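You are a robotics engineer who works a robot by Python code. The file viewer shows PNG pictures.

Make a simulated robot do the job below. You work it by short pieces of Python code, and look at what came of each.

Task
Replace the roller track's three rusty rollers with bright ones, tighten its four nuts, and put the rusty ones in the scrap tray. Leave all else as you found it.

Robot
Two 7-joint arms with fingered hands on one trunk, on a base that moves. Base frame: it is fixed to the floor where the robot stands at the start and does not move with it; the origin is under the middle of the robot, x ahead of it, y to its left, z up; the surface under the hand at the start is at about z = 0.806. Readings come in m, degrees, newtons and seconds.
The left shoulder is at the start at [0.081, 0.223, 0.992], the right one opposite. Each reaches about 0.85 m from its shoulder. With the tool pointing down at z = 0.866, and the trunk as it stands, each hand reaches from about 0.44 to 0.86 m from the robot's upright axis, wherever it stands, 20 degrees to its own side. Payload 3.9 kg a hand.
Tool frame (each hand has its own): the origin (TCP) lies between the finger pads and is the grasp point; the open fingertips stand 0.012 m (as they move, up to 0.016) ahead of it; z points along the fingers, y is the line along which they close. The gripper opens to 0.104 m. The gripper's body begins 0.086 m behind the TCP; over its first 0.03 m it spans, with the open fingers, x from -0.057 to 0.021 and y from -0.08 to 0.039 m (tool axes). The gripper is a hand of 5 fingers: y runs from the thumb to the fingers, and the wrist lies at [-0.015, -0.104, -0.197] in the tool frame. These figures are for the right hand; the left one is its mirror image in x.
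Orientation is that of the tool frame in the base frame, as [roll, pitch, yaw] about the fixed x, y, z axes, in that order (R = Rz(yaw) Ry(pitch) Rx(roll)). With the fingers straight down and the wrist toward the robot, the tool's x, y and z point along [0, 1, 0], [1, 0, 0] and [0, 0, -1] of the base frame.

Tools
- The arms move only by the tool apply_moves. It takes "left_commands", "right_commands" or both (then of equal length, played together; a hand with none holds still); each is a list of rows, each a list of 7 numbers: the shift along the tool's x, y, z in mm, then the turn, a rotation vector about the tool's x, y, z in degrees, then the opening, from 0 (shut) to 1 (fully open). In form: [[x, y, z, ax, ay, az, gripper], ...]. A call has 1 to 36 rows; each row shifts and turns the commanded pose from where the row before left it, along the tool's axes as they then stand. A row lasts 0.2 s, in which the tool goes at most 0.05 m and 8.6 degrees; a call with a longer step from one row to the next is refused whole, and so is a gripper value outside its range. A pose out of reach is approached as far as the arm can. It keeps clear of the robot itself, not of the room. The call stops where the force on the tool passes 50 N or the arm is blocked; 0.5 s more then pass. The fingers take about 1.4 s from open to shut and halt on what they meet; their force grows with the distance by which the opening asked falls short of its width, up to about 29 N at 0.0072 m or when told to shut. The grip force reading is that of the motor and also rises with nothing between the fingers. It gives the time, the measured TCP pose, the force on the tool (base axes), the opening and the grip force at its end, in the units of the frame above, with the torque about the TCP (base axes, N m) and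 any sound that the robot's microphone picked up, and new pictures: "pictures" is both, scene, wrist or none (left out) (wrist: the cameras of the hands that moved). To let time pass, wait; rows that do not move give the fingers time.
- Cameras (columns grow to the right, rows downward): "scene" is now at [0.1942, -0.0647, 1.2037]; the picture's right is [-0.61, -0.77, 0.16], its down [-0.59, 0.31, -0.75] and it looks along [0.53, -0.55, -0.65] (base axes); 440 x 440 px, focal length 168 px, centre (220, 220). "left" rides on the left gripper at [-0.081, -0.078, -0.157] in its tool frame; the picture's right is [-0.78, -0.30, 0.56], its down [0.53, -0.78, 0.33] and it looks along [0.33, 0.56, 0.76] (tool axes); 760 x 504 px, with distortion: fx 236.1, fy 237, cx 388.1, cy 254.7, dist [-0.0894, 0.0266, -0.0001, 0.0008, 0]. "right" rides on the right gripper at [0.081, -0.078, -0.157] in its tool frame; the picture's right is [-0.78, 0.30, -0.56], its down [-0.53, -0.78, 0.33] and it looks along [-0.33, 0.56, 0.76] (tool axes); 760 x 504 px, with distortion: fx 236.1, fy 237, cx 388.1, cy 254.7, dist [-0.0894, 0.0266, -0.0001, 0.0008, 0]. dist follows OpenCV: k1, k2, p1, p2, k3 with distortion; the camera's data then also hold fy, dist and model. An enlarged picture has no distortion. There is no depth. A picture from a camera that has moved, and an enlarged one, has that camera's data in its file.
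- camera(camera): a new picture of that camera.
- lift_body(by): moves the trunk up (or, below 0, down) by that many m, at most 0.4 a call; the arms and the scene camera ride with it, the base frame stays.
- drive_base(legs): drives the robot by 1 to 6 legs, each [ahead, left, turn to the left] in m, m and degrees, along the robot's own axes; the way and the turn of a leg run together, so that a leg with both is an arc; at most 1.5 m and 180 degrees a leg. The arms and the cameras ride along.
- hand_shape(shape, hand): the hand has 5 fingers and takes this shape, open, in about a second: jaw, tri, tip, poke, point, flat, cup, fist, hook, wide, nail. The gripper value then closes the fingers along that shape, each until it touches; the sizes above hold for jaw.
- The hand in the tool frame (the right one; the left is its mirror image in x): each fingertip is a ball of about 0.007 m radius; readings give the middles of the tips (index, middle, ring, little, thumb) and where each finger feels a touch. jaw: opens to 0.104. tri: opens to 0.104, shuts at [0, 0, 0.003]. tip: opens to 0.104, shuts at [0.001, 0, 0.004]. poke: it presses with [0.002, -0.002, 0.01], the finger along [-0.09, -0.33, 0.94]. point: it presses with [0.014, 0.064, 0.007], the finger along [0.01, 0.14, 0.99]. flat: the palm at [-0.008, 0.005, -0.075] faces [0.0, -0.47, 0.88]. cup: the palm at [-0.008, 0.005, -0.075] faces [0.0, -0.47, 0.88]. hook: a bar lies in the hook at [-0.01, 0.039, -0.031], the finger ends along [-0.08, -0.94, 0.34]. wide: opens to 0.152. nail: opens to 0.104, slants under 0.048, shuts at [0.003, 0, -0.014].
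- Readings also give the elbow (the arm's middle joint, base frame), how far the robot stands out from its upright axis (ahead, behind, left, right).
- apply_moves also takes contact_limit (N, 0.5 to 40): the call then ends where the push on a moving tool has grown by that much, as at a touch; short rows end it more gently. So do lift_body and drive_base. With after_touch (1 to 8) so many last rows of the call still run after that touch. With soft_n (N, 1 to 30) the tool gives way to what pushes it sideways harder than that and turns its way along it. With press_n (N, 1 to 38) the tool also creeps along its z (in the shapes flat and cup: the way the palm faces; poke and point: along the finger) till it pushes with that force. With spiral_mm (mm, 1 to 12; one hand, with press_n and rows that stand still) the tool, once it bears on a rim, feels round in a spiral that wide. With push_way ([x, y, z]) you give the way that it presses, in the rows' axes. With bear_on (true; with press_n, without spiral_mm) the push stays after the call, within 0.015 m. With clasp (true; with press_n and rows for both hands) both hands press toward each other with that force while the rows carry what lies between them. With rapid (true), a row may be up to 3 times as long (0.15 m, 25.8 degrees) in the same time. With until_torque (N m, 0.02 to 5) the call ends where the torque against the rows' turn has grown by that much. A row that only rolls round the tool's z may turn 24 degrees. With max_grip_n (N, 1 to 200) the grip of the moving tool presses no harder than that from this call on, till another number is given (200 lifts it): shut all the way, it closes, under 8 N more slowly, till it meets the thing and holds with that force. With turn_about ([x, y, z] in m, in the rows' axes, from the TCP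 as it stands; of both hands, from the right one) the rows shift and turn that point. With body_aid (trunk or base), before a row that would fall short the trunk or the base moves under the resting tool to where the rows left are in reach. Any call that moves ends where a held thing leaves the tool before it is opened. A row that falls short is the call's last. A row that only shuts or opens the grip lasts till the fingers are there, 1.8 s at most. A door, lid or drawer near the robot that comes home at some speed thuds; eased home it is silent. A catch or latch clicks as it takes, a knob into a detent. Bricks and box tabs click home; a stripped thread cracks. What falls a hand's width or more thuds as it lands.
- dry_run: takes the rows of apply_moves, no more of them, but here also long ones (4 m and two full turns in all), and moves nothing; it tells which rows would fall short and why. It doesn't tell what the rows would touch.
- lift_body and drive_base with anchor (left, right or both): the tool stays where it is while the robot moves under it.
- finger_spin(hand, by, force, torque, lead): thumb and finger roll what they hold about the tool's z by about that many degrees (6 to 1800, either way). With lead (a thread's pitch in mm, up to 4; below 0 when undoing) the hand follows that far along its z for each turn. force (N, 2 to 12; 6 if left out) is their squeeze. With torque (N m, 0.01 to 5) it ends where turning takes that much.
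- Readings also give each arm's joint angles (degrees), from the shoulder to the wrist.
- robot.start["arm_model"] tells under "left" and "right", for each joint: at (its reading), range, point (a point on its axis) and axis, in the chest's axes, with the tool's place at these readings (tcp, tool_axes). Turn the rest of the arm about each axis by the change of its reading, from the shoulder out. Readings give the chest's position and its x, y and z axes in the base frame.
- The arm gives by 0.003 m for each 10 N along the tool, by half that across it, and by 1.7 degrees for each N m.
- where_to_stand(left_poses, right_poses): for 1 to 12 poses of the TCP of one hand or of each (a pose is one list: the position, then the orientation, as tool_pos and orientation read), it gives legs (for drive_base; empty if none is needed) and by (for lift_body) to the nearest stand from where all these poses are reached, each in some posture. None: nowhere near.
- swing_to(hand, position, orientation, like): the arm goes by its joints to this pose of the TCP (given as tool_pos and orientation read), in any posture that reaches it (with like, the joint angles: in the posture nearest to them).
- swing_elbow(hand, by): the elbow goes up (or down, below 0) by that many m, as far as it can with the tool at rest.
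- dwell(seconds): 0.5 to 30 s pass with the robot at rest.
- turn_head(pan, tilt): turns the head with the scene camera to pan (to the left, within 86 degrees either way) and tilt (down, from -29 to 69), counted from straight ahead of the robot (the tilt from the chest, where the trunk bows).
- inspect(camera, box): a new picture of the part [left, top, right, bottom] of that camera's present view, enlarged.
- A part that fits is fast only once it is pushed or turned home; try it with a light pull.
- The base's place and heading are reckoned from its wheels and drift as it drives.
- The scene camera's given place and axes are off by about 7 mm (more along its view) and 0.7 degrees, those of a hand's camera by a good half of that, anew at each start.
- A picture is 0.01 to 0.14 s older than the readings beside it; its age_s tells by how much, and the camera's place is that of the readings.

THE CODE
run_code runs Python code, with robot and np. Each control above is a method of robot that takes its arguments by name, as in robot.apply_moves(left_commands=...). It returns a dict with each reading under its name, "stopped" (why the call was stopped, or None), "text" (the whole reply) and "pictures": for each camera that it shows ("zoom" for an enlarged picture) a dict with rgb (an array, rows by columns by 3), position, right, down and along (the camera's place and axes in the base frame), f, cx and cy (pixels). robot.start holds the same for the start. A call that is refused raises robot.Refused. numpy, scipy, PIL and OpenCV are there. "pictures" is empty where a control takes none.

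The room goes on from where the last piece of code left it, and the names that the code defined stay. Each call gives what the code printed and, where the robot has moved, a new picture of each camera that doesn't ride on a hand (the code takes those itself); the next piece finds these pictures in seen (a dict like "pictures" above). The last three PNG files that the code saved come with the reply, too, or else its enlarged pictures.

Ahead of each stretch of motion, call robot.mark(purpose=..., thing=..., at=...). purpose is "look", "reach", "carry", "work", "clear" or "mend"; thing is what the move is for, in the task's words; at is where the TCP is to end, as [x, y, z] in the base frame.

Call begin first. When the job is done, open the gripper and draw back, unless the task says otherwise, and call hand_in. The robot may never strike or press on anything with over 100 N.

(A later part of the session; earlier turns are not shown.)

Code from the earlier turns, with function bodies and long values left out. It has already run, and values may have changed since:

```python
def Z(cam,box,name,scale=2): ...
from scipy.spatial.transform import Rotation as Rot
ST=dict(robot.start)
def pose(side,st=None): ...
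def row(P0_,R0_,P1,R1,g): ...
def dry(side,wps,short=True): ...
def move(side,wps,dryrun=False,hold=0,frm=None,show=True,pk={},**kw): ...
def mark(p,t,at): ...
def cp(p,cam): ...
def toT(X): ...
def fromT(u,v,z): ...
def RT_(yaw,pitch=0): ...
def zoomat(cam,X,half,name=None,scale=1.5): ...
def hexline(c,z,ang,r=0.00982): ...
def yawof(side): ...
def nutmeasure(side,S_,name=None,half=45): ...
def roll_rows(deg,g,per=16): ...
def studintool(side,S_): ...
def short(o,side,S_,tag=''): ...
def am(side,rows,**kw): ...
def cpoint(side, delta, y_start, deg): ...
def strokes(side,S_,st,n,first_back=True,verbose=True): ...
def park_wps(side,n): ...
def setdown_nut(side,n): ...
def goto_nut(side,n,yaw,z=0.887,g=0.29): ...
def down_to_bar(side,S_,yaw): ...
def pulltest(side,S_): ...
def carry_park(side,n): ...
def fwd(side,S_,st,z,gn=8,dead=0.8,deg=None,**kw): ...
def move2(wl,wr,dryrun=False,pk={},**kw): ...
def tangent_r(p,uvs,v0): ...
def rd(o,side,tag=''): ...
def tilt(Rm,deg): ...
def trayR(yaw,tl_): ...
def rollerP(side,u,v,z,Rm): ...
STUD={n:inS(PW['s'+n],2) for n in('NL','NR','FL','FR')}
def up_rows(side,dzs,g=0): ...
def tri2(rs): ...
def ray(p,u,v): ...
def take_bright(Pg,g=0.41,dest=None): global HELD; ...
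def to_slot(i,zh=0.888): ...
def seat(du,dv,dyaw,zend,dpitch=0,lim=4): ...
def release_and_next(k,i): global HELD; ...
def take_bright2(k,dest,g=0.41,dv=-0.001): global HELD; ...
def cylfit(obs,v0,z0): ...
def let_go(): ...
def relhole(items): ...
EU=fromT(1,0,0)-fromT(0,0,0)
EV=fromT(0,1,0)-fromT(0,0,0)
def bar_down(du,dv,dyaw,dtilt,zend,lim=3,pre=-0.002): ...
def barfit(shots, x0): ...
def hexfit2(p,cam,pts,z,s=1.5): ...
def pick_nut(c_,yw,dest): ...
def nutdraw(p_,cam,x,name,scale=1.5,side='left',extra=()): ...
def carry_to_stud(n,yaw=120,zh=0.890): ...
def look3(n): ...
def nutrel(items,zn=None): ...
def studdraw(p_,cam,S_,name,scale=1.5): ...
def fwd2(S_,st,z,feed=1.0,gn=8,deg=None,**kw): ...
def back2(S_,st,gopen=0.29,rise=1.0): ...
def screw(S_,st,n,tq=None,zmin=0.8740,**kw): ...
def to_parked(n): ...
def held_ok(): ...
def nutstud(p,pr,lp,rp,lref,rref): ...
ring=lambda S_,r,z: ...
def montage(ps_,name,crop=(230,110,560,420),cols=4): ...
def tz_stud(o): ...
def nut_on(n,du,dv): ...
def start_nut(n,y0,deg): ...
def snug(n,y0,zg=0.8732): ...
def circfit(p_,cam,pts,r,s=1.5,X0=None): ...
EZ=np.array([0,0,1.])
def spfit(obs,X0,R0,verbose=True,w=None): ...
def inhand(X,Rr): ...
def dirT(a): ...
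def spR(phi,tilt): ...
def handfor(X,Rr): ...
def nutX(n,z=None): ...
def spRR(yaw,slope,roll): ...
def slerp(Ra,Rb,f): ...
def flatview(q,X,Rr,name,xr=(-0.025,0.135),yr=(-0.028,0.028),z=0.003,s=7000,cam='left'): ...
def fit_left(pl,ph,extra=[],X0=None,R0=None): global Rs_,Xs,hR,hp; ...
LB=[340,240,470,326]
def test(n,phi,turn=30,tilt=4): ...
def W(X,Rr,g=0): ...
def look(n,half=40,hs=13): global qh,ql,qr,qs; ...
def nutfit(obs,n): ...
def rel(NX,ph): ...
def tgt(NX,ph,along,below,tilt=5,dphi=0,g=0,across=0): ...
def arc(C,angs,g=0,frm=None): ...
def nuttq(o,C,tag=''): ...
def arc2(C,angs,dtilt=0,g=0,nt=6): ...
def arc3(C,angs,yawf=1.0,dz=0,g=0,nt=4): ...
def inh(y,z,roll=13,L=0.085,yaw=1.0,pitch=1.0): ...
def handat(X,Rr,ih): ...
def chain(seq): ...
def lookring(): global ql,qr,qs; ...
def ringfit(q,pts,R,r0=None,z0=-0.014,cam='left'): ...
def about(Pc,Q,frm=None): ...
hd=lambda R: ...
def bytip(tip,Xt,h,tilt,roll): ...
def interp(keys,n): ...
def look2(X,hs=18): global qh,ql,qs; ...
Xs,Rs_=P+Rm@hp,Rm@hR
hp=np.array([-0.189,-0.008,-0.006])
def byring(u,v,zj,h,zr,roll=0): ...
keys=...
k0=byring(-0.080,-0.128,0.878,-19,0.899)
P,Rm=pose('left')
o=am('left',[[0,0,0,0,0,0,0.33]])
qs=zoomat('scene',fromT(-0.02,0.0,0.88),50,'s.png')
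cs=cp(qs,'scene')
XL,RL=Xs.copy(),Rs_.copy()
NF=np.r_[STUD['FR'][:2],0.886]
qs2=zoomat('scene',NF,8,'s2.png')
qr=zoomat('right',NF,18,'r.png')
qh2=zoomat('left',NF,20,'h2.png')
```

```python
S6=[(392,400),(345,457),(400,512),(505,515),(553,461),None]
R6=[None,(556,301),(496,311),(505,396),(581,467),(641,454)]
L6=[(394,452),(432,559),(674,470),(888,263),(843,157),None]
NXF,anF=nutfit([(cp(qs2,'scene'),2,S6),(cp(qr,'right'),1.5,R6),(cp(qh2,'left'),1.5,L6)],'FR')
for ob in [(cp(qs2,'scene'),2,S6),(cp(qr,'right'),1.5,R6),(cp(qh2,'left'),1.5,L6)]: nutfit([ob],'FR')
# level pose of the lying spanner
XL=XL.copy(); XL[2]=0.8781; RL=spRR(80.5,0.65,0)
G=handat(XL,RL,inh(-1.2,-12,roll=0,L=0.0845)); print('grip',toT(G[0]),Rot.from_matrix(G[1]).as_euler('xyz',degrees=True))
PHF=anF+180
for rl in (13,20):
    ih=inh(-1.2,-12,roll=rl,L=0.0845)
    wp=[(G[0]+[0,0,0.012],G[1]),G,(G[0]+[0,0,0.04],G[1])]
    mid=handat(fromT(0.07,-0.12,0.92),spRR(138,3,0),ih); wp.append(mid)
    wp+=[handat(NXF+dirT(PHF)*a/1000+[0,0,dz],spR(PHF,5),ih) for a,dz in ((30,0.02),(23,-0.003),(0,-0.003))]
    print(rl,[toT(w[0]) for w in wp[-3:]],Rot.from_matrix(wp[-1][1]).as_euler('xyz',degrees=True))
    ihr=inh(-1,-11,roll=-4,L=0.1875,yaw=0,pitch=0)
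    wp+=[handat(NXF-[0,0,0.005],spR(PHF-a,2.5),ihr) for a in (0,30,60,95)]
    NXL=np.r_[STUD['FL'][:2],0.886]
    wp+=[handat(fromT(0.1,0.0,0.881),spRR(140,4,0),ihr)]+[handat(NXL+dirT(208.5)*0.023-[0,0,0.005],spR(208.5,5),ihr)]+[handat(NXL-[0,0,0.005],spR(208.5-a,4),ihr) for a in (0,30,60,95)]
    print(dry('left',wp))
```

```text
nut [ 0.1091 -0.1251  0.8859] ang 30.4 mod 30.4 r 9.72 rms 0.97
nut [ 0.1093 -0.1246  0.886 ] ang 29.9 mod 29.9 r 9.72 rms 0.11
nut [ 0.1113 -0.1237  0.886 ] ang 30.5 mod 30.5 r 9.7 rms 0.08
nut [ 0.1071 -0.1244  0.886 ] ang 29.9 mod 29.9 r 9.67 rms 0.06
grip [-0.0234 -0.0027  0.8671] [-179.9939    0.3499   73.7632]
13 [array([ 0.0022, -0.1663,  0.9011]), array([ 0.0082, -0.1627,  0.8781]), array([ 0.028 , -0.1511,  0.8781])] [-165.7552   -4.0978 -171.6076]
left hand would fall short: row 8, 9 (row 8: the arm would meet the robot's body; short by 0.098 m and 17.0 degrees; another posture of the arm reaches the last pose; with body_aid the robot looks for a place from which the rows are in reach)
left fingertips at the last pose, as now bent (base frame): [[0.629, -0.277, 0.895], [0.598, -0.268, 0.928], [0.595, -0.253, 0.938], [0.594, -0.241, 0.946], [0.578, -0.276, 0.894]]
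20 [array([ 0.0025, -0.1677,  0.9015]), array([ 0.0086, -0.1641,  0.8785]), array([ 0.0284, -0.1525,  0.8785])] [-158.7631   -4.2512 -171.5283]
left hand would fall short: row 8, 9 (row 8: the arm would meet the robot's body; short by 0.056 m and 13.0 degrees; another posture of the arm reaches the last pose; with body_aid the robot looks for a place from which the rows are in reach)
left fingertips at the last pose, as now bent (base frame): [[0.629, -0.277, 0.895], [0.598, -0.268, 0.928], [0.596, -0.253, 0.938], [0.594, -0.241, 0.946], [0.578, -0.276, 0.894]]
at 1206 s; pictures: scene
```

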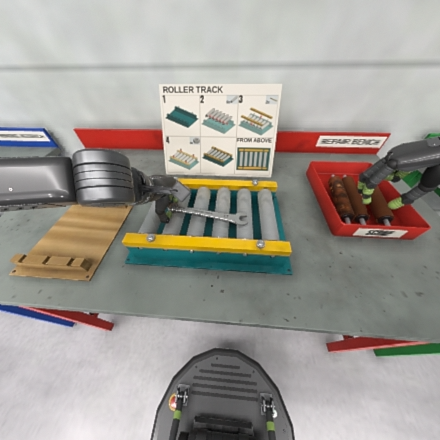

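```python
def dry2(wl,wr):
    out={}
    for side,wps in (('left',wl),('right',wr)):
        P,Rm=pose(side); rows=[]
        for P1,R1 in wps: rows.append(row(P,Rm,P1,R1,0.3)); P,Rm=np.array(P1,float),R1
        out[side+'_commands']=rows
    return robot.dry_run(**out)['text'].split('\nleft fingertips')[0]
ih=inh(-1.2,-12,roll=16,L=0.0845)
wp=[G,(G[0]+[0,0,0.04],G[1]),handat(fromT(0.07,-0.12,0.92),spRR(138,3,0),ih)]+[handat(NXF+dirT(PHF)*a/1000+[0,0,dz],spR(PHF,5),ih) for a,dz in ((23,-0.003),(0,-0.003))]
wp+=[handat(NXF-[0,0,0.005],spR(PHF-a,2.5),ihr) for a in (0,15,30,60,95)]
PR,RR=pose('right'); print(toT(PR),ST['right_orientation'],toT(np.array(ST['right_elbow'])))
for d in ([0,0,0],[0,-0.06,0.0],[0,-0.12,0.0],[0,-0.2,0.0]):
    print(d,dry2(wp,[(PR+EU*d[0]+EV*d[1]+EZ*d[2],RR)]*len(wp)))
for yw in (-15,-30):
    ihr2=inh(-1,-11,roll=-4,L=0.1875,yaw=0,pitch=0)
    w2=wp[:5]+[(w[0],Rot.from_euler('z',yw,degrees=True).as_matrix()@w[1]) for w in wp[5:]]
    print('yaw',yw,dry('left',w2).split('\nleft fingertips')[0])
```

```text
[-0.0322 -0.3628  0.956 ] [179.8, -0.3, 147.0] [-0.31   -0.5857  1.029 ]
[0, 0, 0] left hand would fall short: row 6, 7 (row 6: the arm would meet the robot's body; short by 0.071 m and 14.0 degrees; another posture of the arm reaches the last pose; with body_aid the robot looks for a place from which the rows are in reach)
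[0, -0.06, 0.0] left hand would fall short: row 6, 7 (row 6: the arm would meet the robot's body; short by 0.071 m and 14.0 degrees; another posture of the arm reaches the last pose; with body_aid the robot looks for a place from which the rows are in reach)
[0, -0.12, 0.0] left hand would fall short: row 6, 7 (row 6: the arm would meet the robot's body; short by 0.071 m and 14.0 degrees; another posture of the arm reaches the last pose; with body_aid the robot looks for a place from which the rows are in reach)
[0, -0.2, 0.0] left hand would fall short: row 6, 7 (row 6: the arm would meet the robot's body; short by 0.072 m and 15.0 degrees; another posture of the arm reaches the last pose; with body_aid the robot looks for a place from which the rows are in reach)
yaw -15 left hand would fall short: row 6, 7 (row 6: the arm would meet the robot's body; short by 0.064 m and 16.0 degrees; another posture of the arm reaches the last pose; with body_aid the robot looks for a place from which the rows are in reach)
yaw -30 left hand would fall short: row 6 (row 6: the arm would meet the robot's body; short by 0.054 m and 20.0 degrees; another posture of the arm reaches the last pose; with body_aid the robot looks for a place from which the rows are in reach)
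at 1206 s; pictures: scene
```

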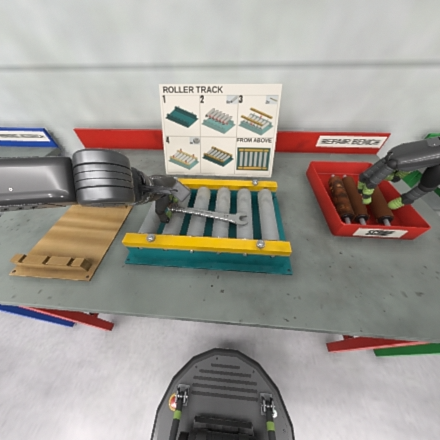

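```python
P,Rm=pose('left')
mark('reach','spanner',G[0])
wps=[(P+[0,0,0.011]-RL[:,0]*0.008,Rm,0.33),(G[0]+[0,0,0.014]+RL[:,0]*0.008,G[1],0.27),(G[0],G[1],0.27)]
o=move('left',wps,show=False,pk=dict(step=0.018,astep=3,blend=0.012)); rd(o,'left'); print(toT(G[0]))
hp,hR=inhand(XL,RL)
P,Rm=pose('left')
ql=Z('left',LB,'l.png',1.5); qh=zoomat('left',XL,75,'h.png'); qs=zoomat('scene',fromT(-0.03,-0.045,0.88),30,'s.png')
```

```text
t 1207.9 T [-0.0236 -0.0039  0.8667] rpy [-179.7, 0.5, 73.9] F [1.7, -0.4, 0.2] Tq [0.03, -0.02, 0.02] w 0.0289 gf 0.1 
    tips [[-2.0, 22.6, -13.8], [8.6, -4.1, -46.3], [-1.9, -22.0, -15.0]] touch None  {}
[-0.0234 -0.0027  0.8671]
at 1208 s; pictures: scene, l.png, h.png, s.png
```

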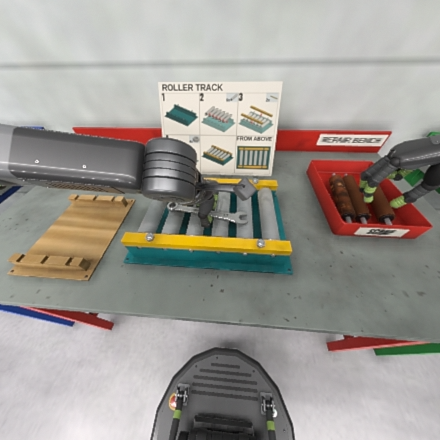

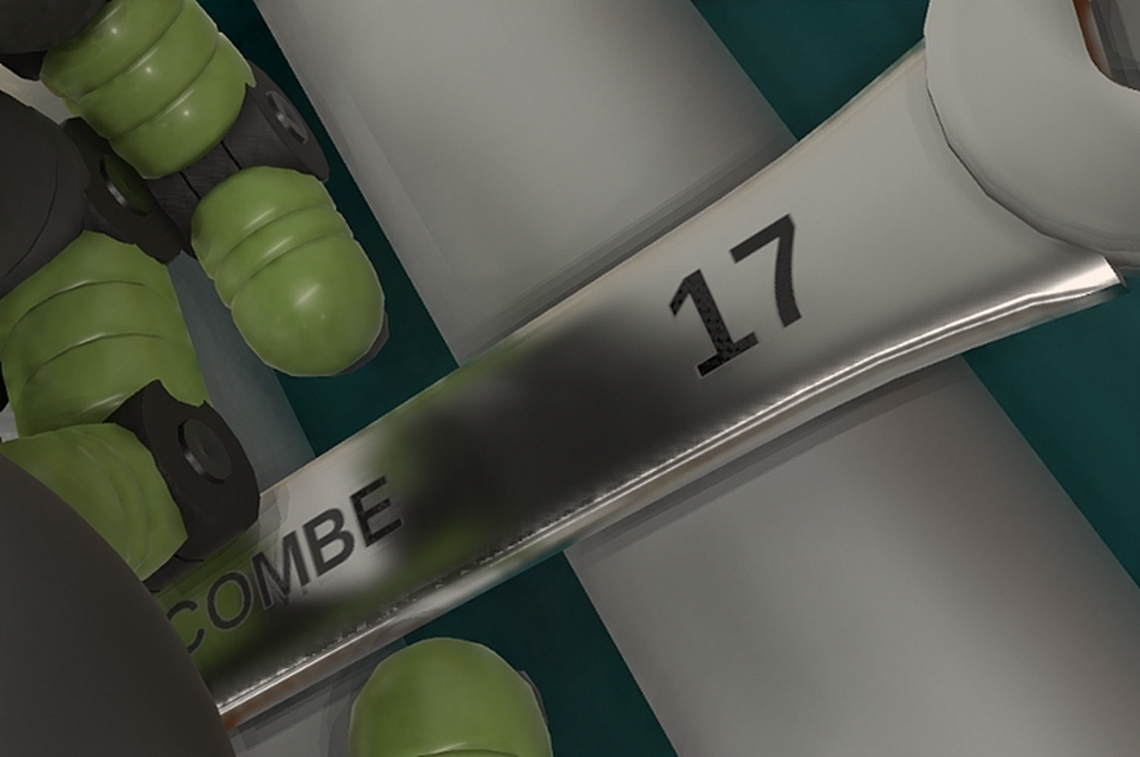

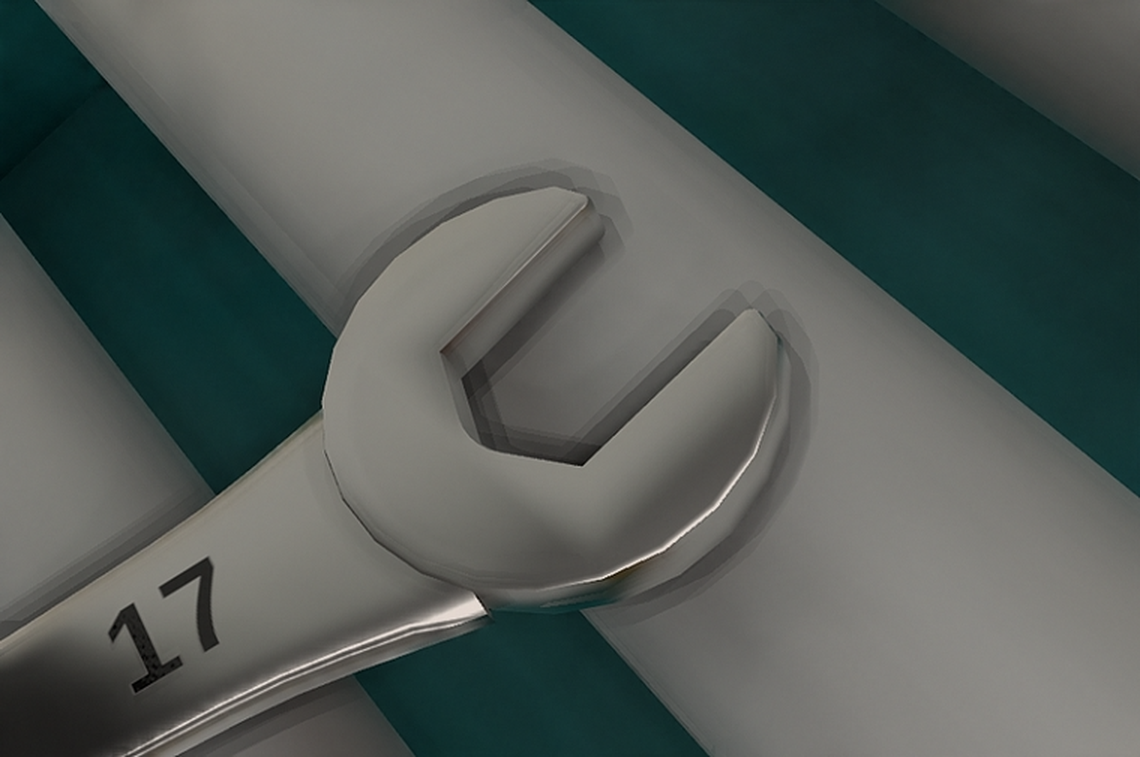

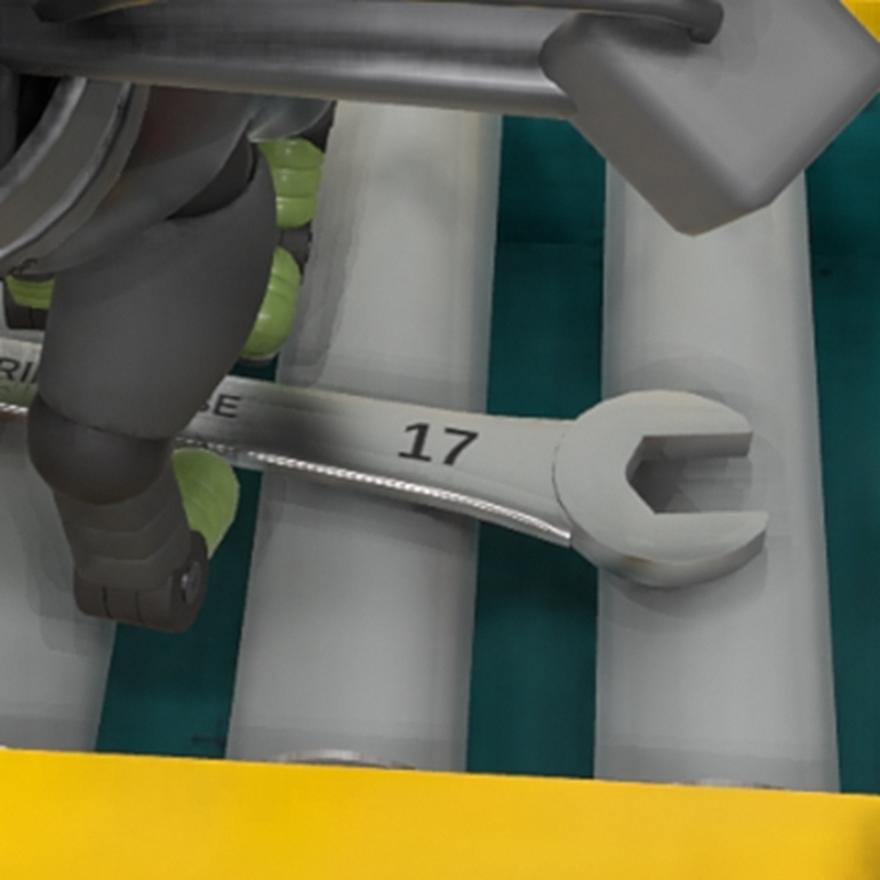

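```python
cs=cp(qs,'scene')
fit_left({'7cor':(790,215),'7bot':(801,319),'1top':(697,268),'Etop':(384,477),'Ebot':(402,526)},{'tipA':(585,200),'inA':(441,351),'inB':(583,465),'tipB':(752,309)},
 extra=[(cs,2,k,v) for k,v in {'tipA':(750,433),'inA':(643,436),'inB':(654,513),'tipB':(766,513),'7cor':(478,432)}.items()])
```

```text
res mm [-0.64  0.31 -1.57  0.61 -0.8   0.81  0.25 -0.18 -0.18 -0.03 -0.28 -0.25 -0.99  0.21 -1.12  0.47 -0.78  0.3   1.66  0.08  1.24  0.52  1.16  0.64
  1.12  0.25  1.18  1.31]
JC [-0.0362 -0.0865  0.8782] in hand [-83.6318  -0.5412 -10.7963] roll -1.0 axis [0.999 0.034 0.024] shank mid at grip [ 0.086  -0.1942 -8.8493]
at 1208 s; pictures: none, as the robot has not moved
```

```python
mark('reach','spanner',pose('left')[0])
o=am('left',[[0,0,0,0,0,0,0]],max_grip_n=7); rd(o,'left','shut')
mark('carry','spanner',pose('left')[0]+[0,0,0.022])
o=am('left',[[0,0,0,0,0,0,0]]*2+up_rows('left',[1,2.5,4.5,6,5,3])+[[0,0,0,0,0,0,0]]*2,max_grip_n=11); rd(o,'left','lift')
P,Rm=pose('left'); X=P+Rm@hp
ql=Z('left',LB,'l.png',1.5); qh=zoomat('left',X,75,'h.png'); qs=zoomat('scene',(X+P)/2,30,'s.png')
```

```text
shut t 1210.2 T [-0.0231 -0.004   0.867 ] rpy [-179.9, 0.6, 73.7] F [-0.23, 0.03, 0.68] Tq [-0.02, -0.05, -0.01] w 0.0118 gf 7.0 
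    tips [[-3.3, 11.6, -12.8], [9.2, -3.3, -57.1], [-1.8, -15.5, -14.8]] touch [[-0.003, 0.0078, -0.0136], None, None, None, [-0.0027, -0.0096, -0.0127]]  {}
lift t 1212.6 T [-0.0233 -0.0047  0.8873] rpy [-179.7, 0.5, 73.8] F [0.08, 0.13, -1.18] Tq [0.01, -0.01, -0.02] w 0.009 gf 11.6 
    tips [[-3.1, 10.0, -14.5], [8.8, -1.8, -59.2], [-1.4, -14.6, -14.3]] touch [[-0.0031, 0.0061, -0.013], None, None, None, [-0.0016, -0.011, -0.0058]]  {}
at 1213 s; pictures: scene, l.png, h.png, s.png
```

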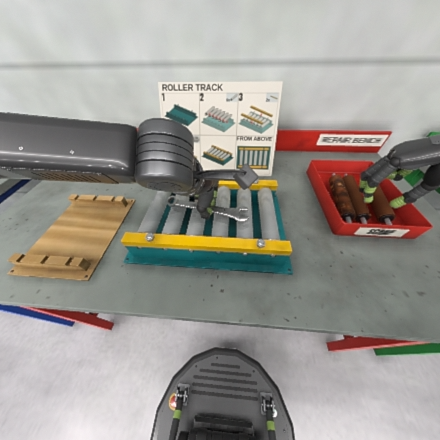

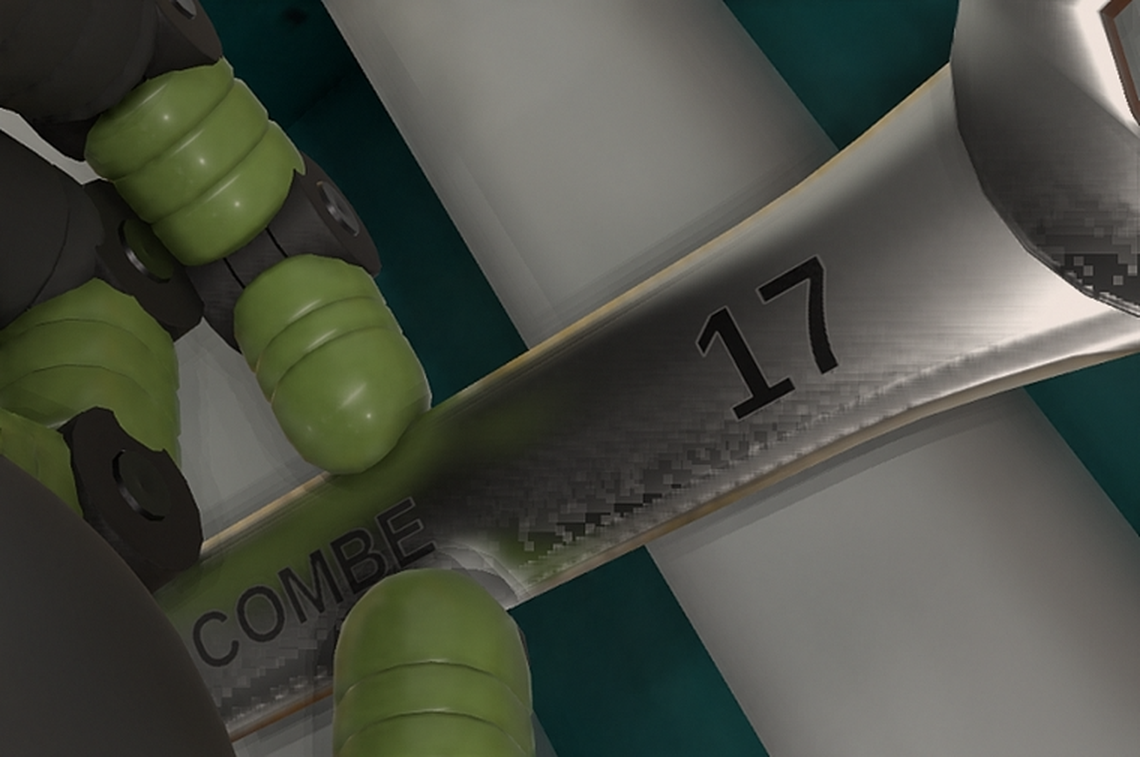

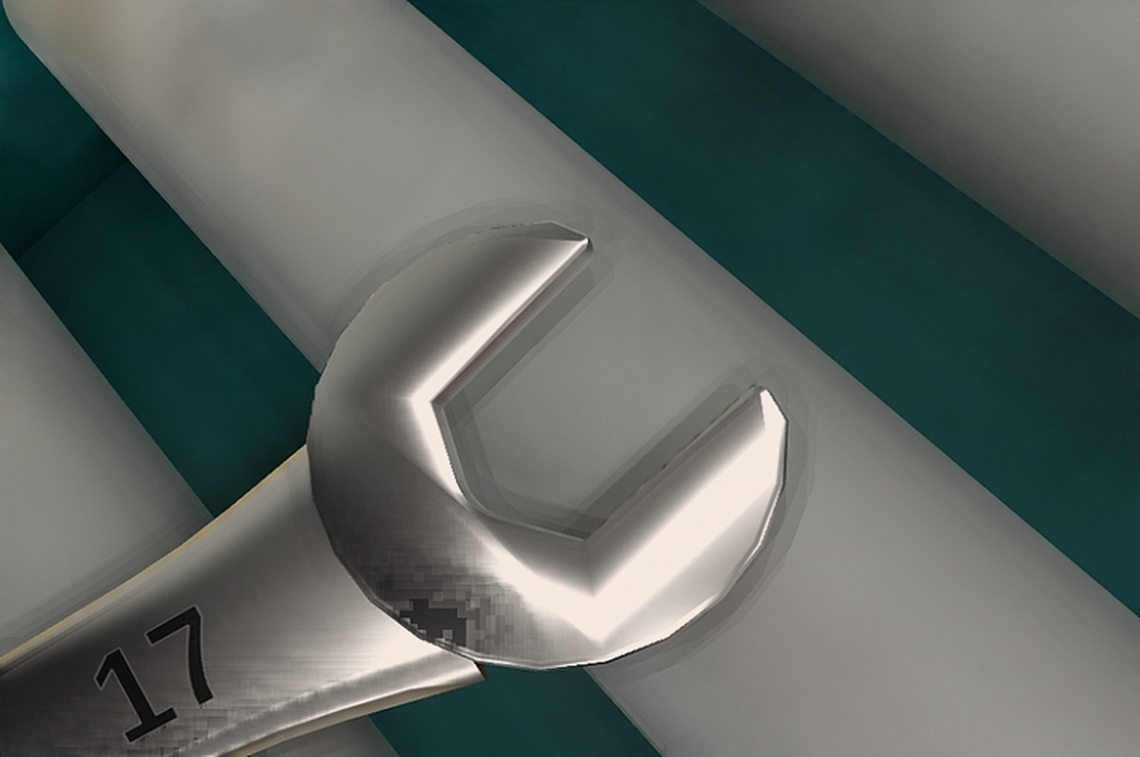

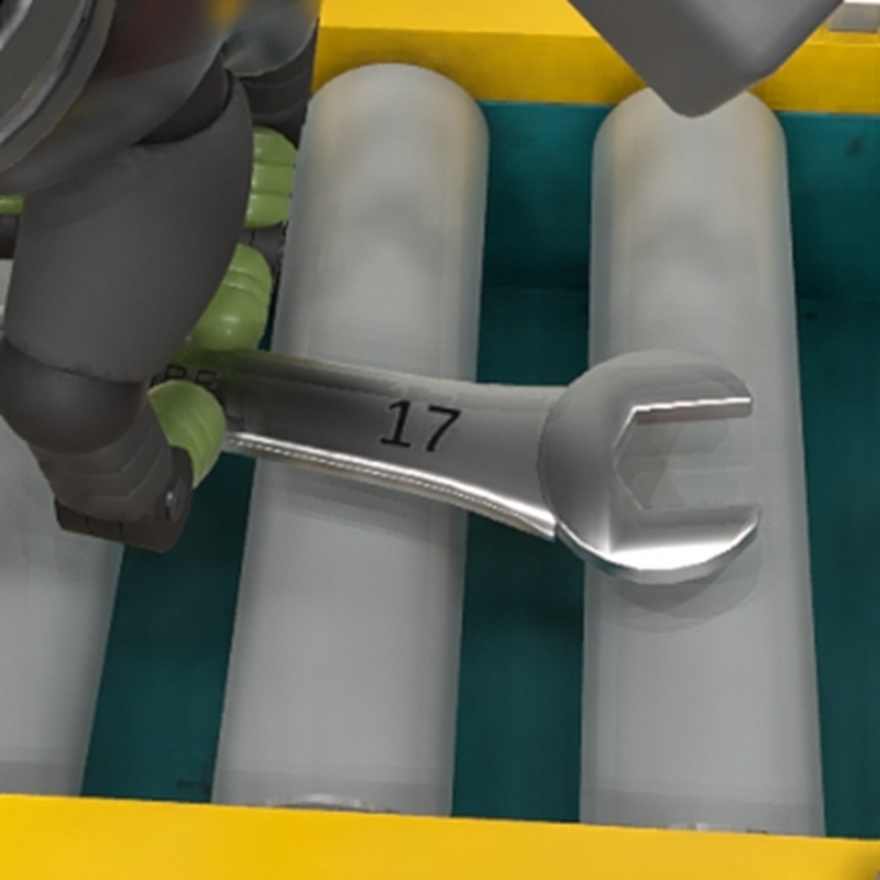

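```python
cs=cp(qs,'scene')
hp,hR=inh(-2,-9,roll=28,L=0.0845)
fit_left({'7cor':(818,256),'7bot':(838,366),'1top':(725,307),'Etop':(412,497),'Ebot':(436,551)},{'tipA':(589,240),'inA':(433,402),'inB':(585,540),'tipB':(763,388)},
 extra=[(cs,2,k,v) for k,v in {'tipA':(750,400),'inA':(635,408),'inB':(648,510),'tipB':(758,506),'7cor':(461,409)}.items()])
print(hd(Rs_),Rs_[2])
for k,p in {'B edge':[-0.003,0.019,-0.0032],'A edge':[0.005,-0.018,-0.0032],'ringB':[0.1865,0.016,-0.005]}.items(): print(k,toT(Xs+Rs_@np.array(p)))
qr=zoomat('right',(Xs+pose('left')[0])/2,45,'r.png')
```

```text
res mm [-0.05 -0.07 -0.68  0.4  -0.51  0.3  -0.07 -0.14 -0.02 -0.15  0.04 -0.64 -0.27 -0.31  0.16  0.03  0.27 -0.37  0.28 -0.16  0.05  0.39 -0.87  0.32
  0.27  0.03  0.28  0.96]
JC [-0.0403 -0.085   0.8995] in hand [-82.0237  -5.0273 -11.5075] roll 21.6 axis [0.997 0.073 0.039] shank mid at grip [ 0.1343 -1.3461 -7.4175]
77.36159053014651 [-0.0476 -0.3632  0.9305]
B edge [-0.0571 -0.0848  0.8898]
A edge [-0.0216 -0.0839  0.9029]
ringB [-0.0124  0.0991  0.8802]
at 1213 s; pictures: r.png
```

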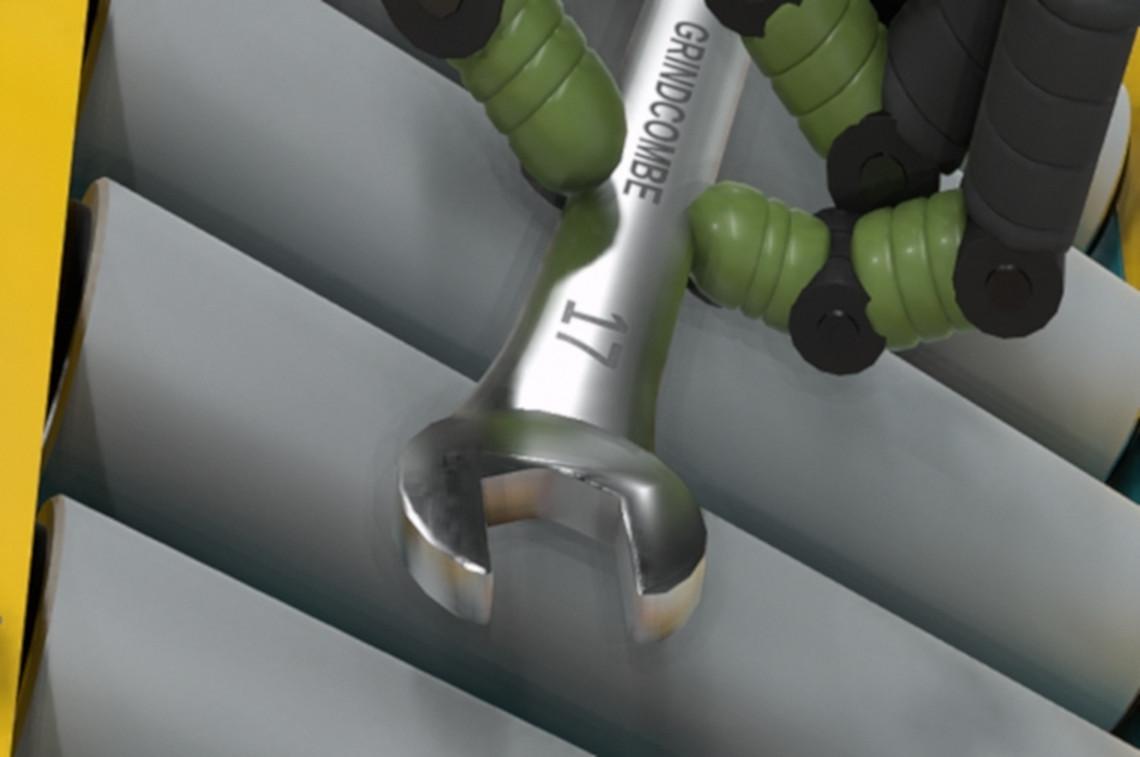

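```python
PHF=210.1; NXF=fromT(0.1095,-0.1244,0.886)
def bycom(u,v,z,h,tilt):
    Rr=spRR(h,tilt,0); return W(fromT(u,v,z)-Rr@np.array([0.085,0.0025,0]),Rr)
w1=bycom(-0.020,-0.02,0.908,95,3); w2=bycom(-0.012,-0.075,0.912,145,4)
w3=tgt(NXF,PHF,30,-12,tilt=6); w4=tgt(NXF,PHF,24,2.3,tilt=6)
print(dry('left',[w[:2] for w in (w1,w2,w3,w4)]+[tgt(NXF,PHF-a,0,2.3,tilt=6)[:2] for a in (0,20,45)]))
DIP=np.array([-0.002,0.031,-0.014])
for w in (w1,w2,w3,w4): print(toT(w[0]),'DIP',toT(w[0]+w[1]@DIP))
mark('carry','spanner',w4[0])
o=move('left',[w1,w2],show=False,pk=dict(step=0.02,astep=6,blend=0.02)); rd(o,'left')
P,Rm=pose('left'); X=P+Rm@hp
ql=Z('left',LB,'l.png',1.5); qh=zoomat('left',X,75,'h.png'); qs=zoomat('scene',(X+P)/2,30,'s.png')
```

```text
every row is in reach
left fingertips at the last pose, as now bent (base frame): [[0.518, -0.648, 0.894], [0.518, -0.641, 0.942], [0.506, -0.632, 0.951], [0.497, -0.626, 0.958], [0.505, -0.668, 0.904]]
[-0.0213 -0.0222  0.9005] DIP [ 0.0127 -0.0196  0.9021]
[-0.0113 -0.0773  0.9045] DIP [ 0.0086 -0.0496  0.906 ]
[ 0.0044 -0.1644  0.8991] DIP [-0.0039 -0.1314  0.8997]
[ 0.0096 -0.1614  0.8848] DIP [ 0.0013 -0.1283  0.8854]
 t 1215.9 T [-0.0112 -0.0752  0.9049] rpy [-158.7, -7.5, 140.2] F [0.2, 0.3, -0.9] Tq [0.02, -0.04, 0.04] w 0.0098 gf 10.9 
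    tips [[-2.9, 12.4, -13.4], [8.8, -1.8, -59.2], [-3.3, -13.5, -14.9]] touch [[-0.0033, 0.0082, -0.0118], None, None, None, [0.0002, -0.0093, -0.0071]]  {}
at 1216 s; pictures: scene, l.png, h.png, s.png
```

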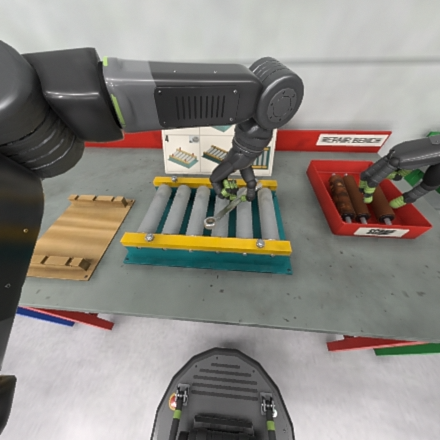

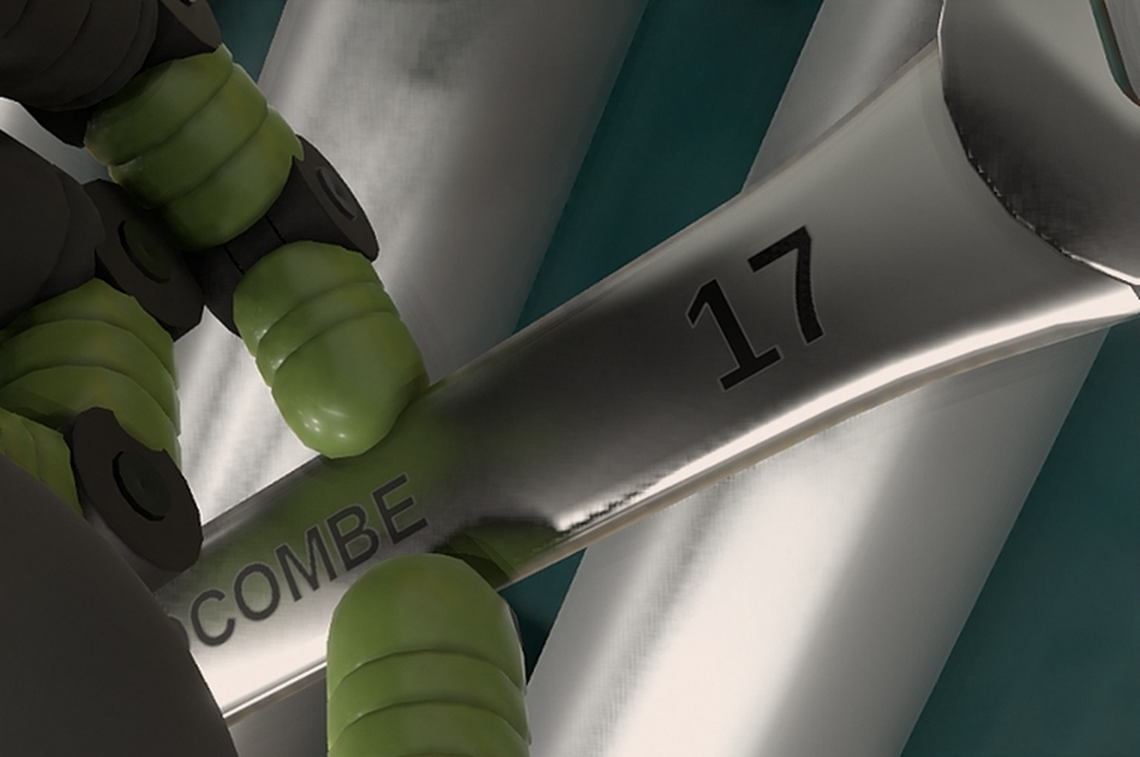

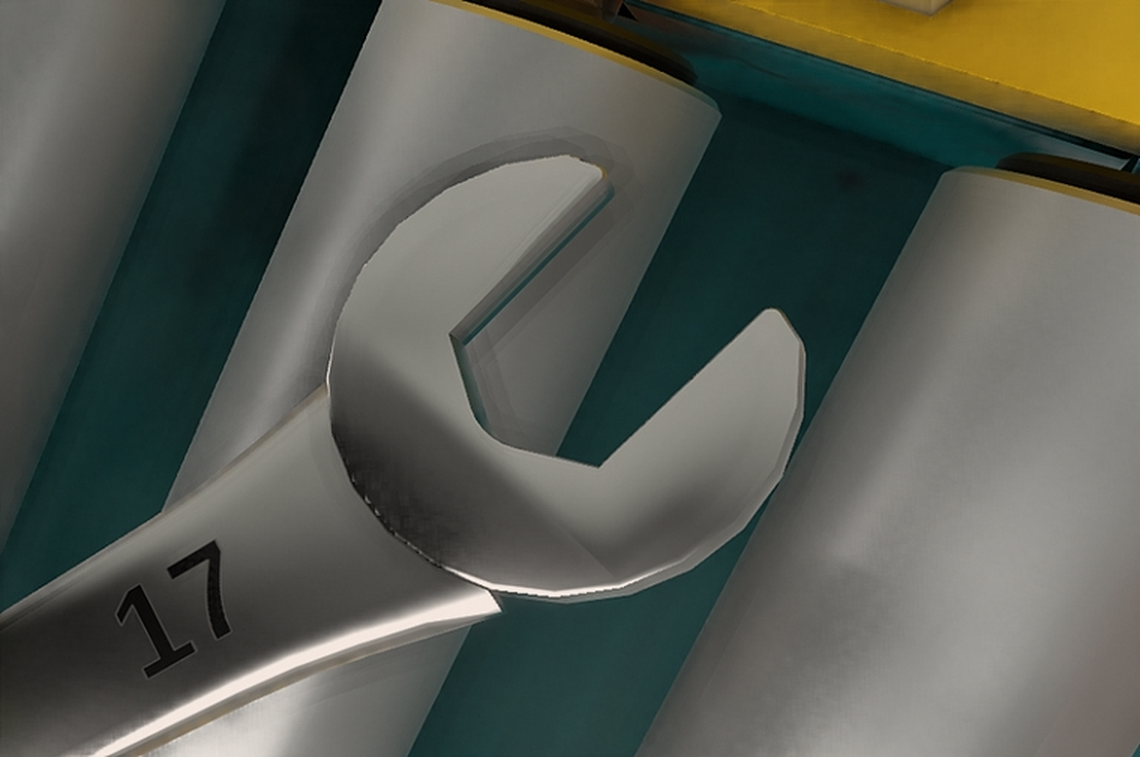

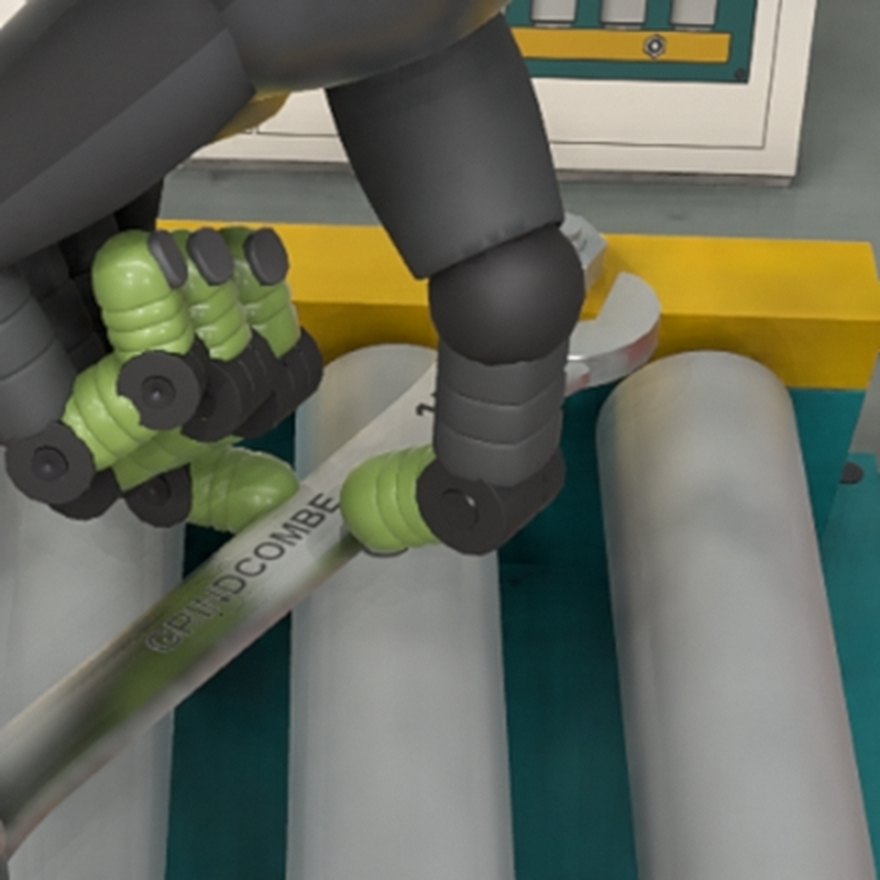

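```python
cs=cp(qs,'scene')
fit_left({'7cor':(805,226),'7bot':(825,335),'1top':(713,278),'Etop':(408,474),'Ebot':(428,526)},{'tipA':(603,172),'inA':(448,335),'inB':(599,466),'tipB':(770,309)},
 extra=[(cs,2,k,v) for k,v in {'tipB':(621,274),'inB':(596,321),'Etop':(325,493),'Ebot':(343,505)}.items()])
print(hd(Rs_),Rs_[2])
w3=tgt(NXF,PHF,30,-12,tilt=6); w4=tgt(NXF,PHF,25,2.0,tilt=6)
for w in (w3,w4): print(toT(w[0]),'DIP',toT(w[0]+w[1]@DIP))
mark('carry','spanner',w4[0])
o=move('left',[w3,w4],show=False,pk=dict(step=0.016,astep=6,blend=0.01)); rd(o,'left')
P,Rm=pose('left'); X=P+Rm@hp
ql=Z('left',LB,'l.png',1.5); qh=zoomat('left',(2*X+NXF)/3,75,'h.png'); qr=zoomat('right',(X+NXF)/2,30,'r.png'); qs=zoomat('scene',(X+NXF)/2,13,'s.png')
```

```text
res mm [ 0.05 -0.39 -1.17 -0.11 -0.39  0.04 -0.63 -0.32 -0.78 -0.23 -0.09 -0.15 -0.05 -0.56 -0.28 -0.65  0.1  -0.6   1.25  0.7   1.    0.18  0.2   1.24
  1.43  0.05]
JC [ 0.061  -0.12    0.9034] in hand [-84.4169  -3.1151  -9.0449] roll 8.0 axis [0.999 0.045 0.008] shank mid at grip [ 0.1076 -1.8173 -7.9979]
145.71339956022842 [0.1067 0.233  0.9666]
[ 0.0019 -0.1629  0.8984] DIP [-0.0049 -0.1306  0.9069]
[ 0.0062 -0.1603  0.8844] DIP [-0.0006 -0.1281  0.8929]
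 t 1218.2 T [ 0.0016 -0.1461  0.8989] rpy [-168.5, -7.5, -179.9] F [-0.4, 0.7, -1.0] Tq [0.03, 0.01, 0.01] w 0.0098 gf 10.9 
    tips [[-2.9, 12.4, -13.4], [8.8, -1.8, -59.2], [-3.3, -13.5, -14.9]] touch [[-0.0026, 0.0084, -0.0125], None, None, None, [0.0008, -0.0086, -0.0075]]  {'left hand out of reach, approached as far as the arm can': "row 9 (row 9: the arm would meet the robot's body; short by 0.011 m and 6.0 degrees)"}
at 1218 s; pictures: scene, h.png, r.png, s.png
```

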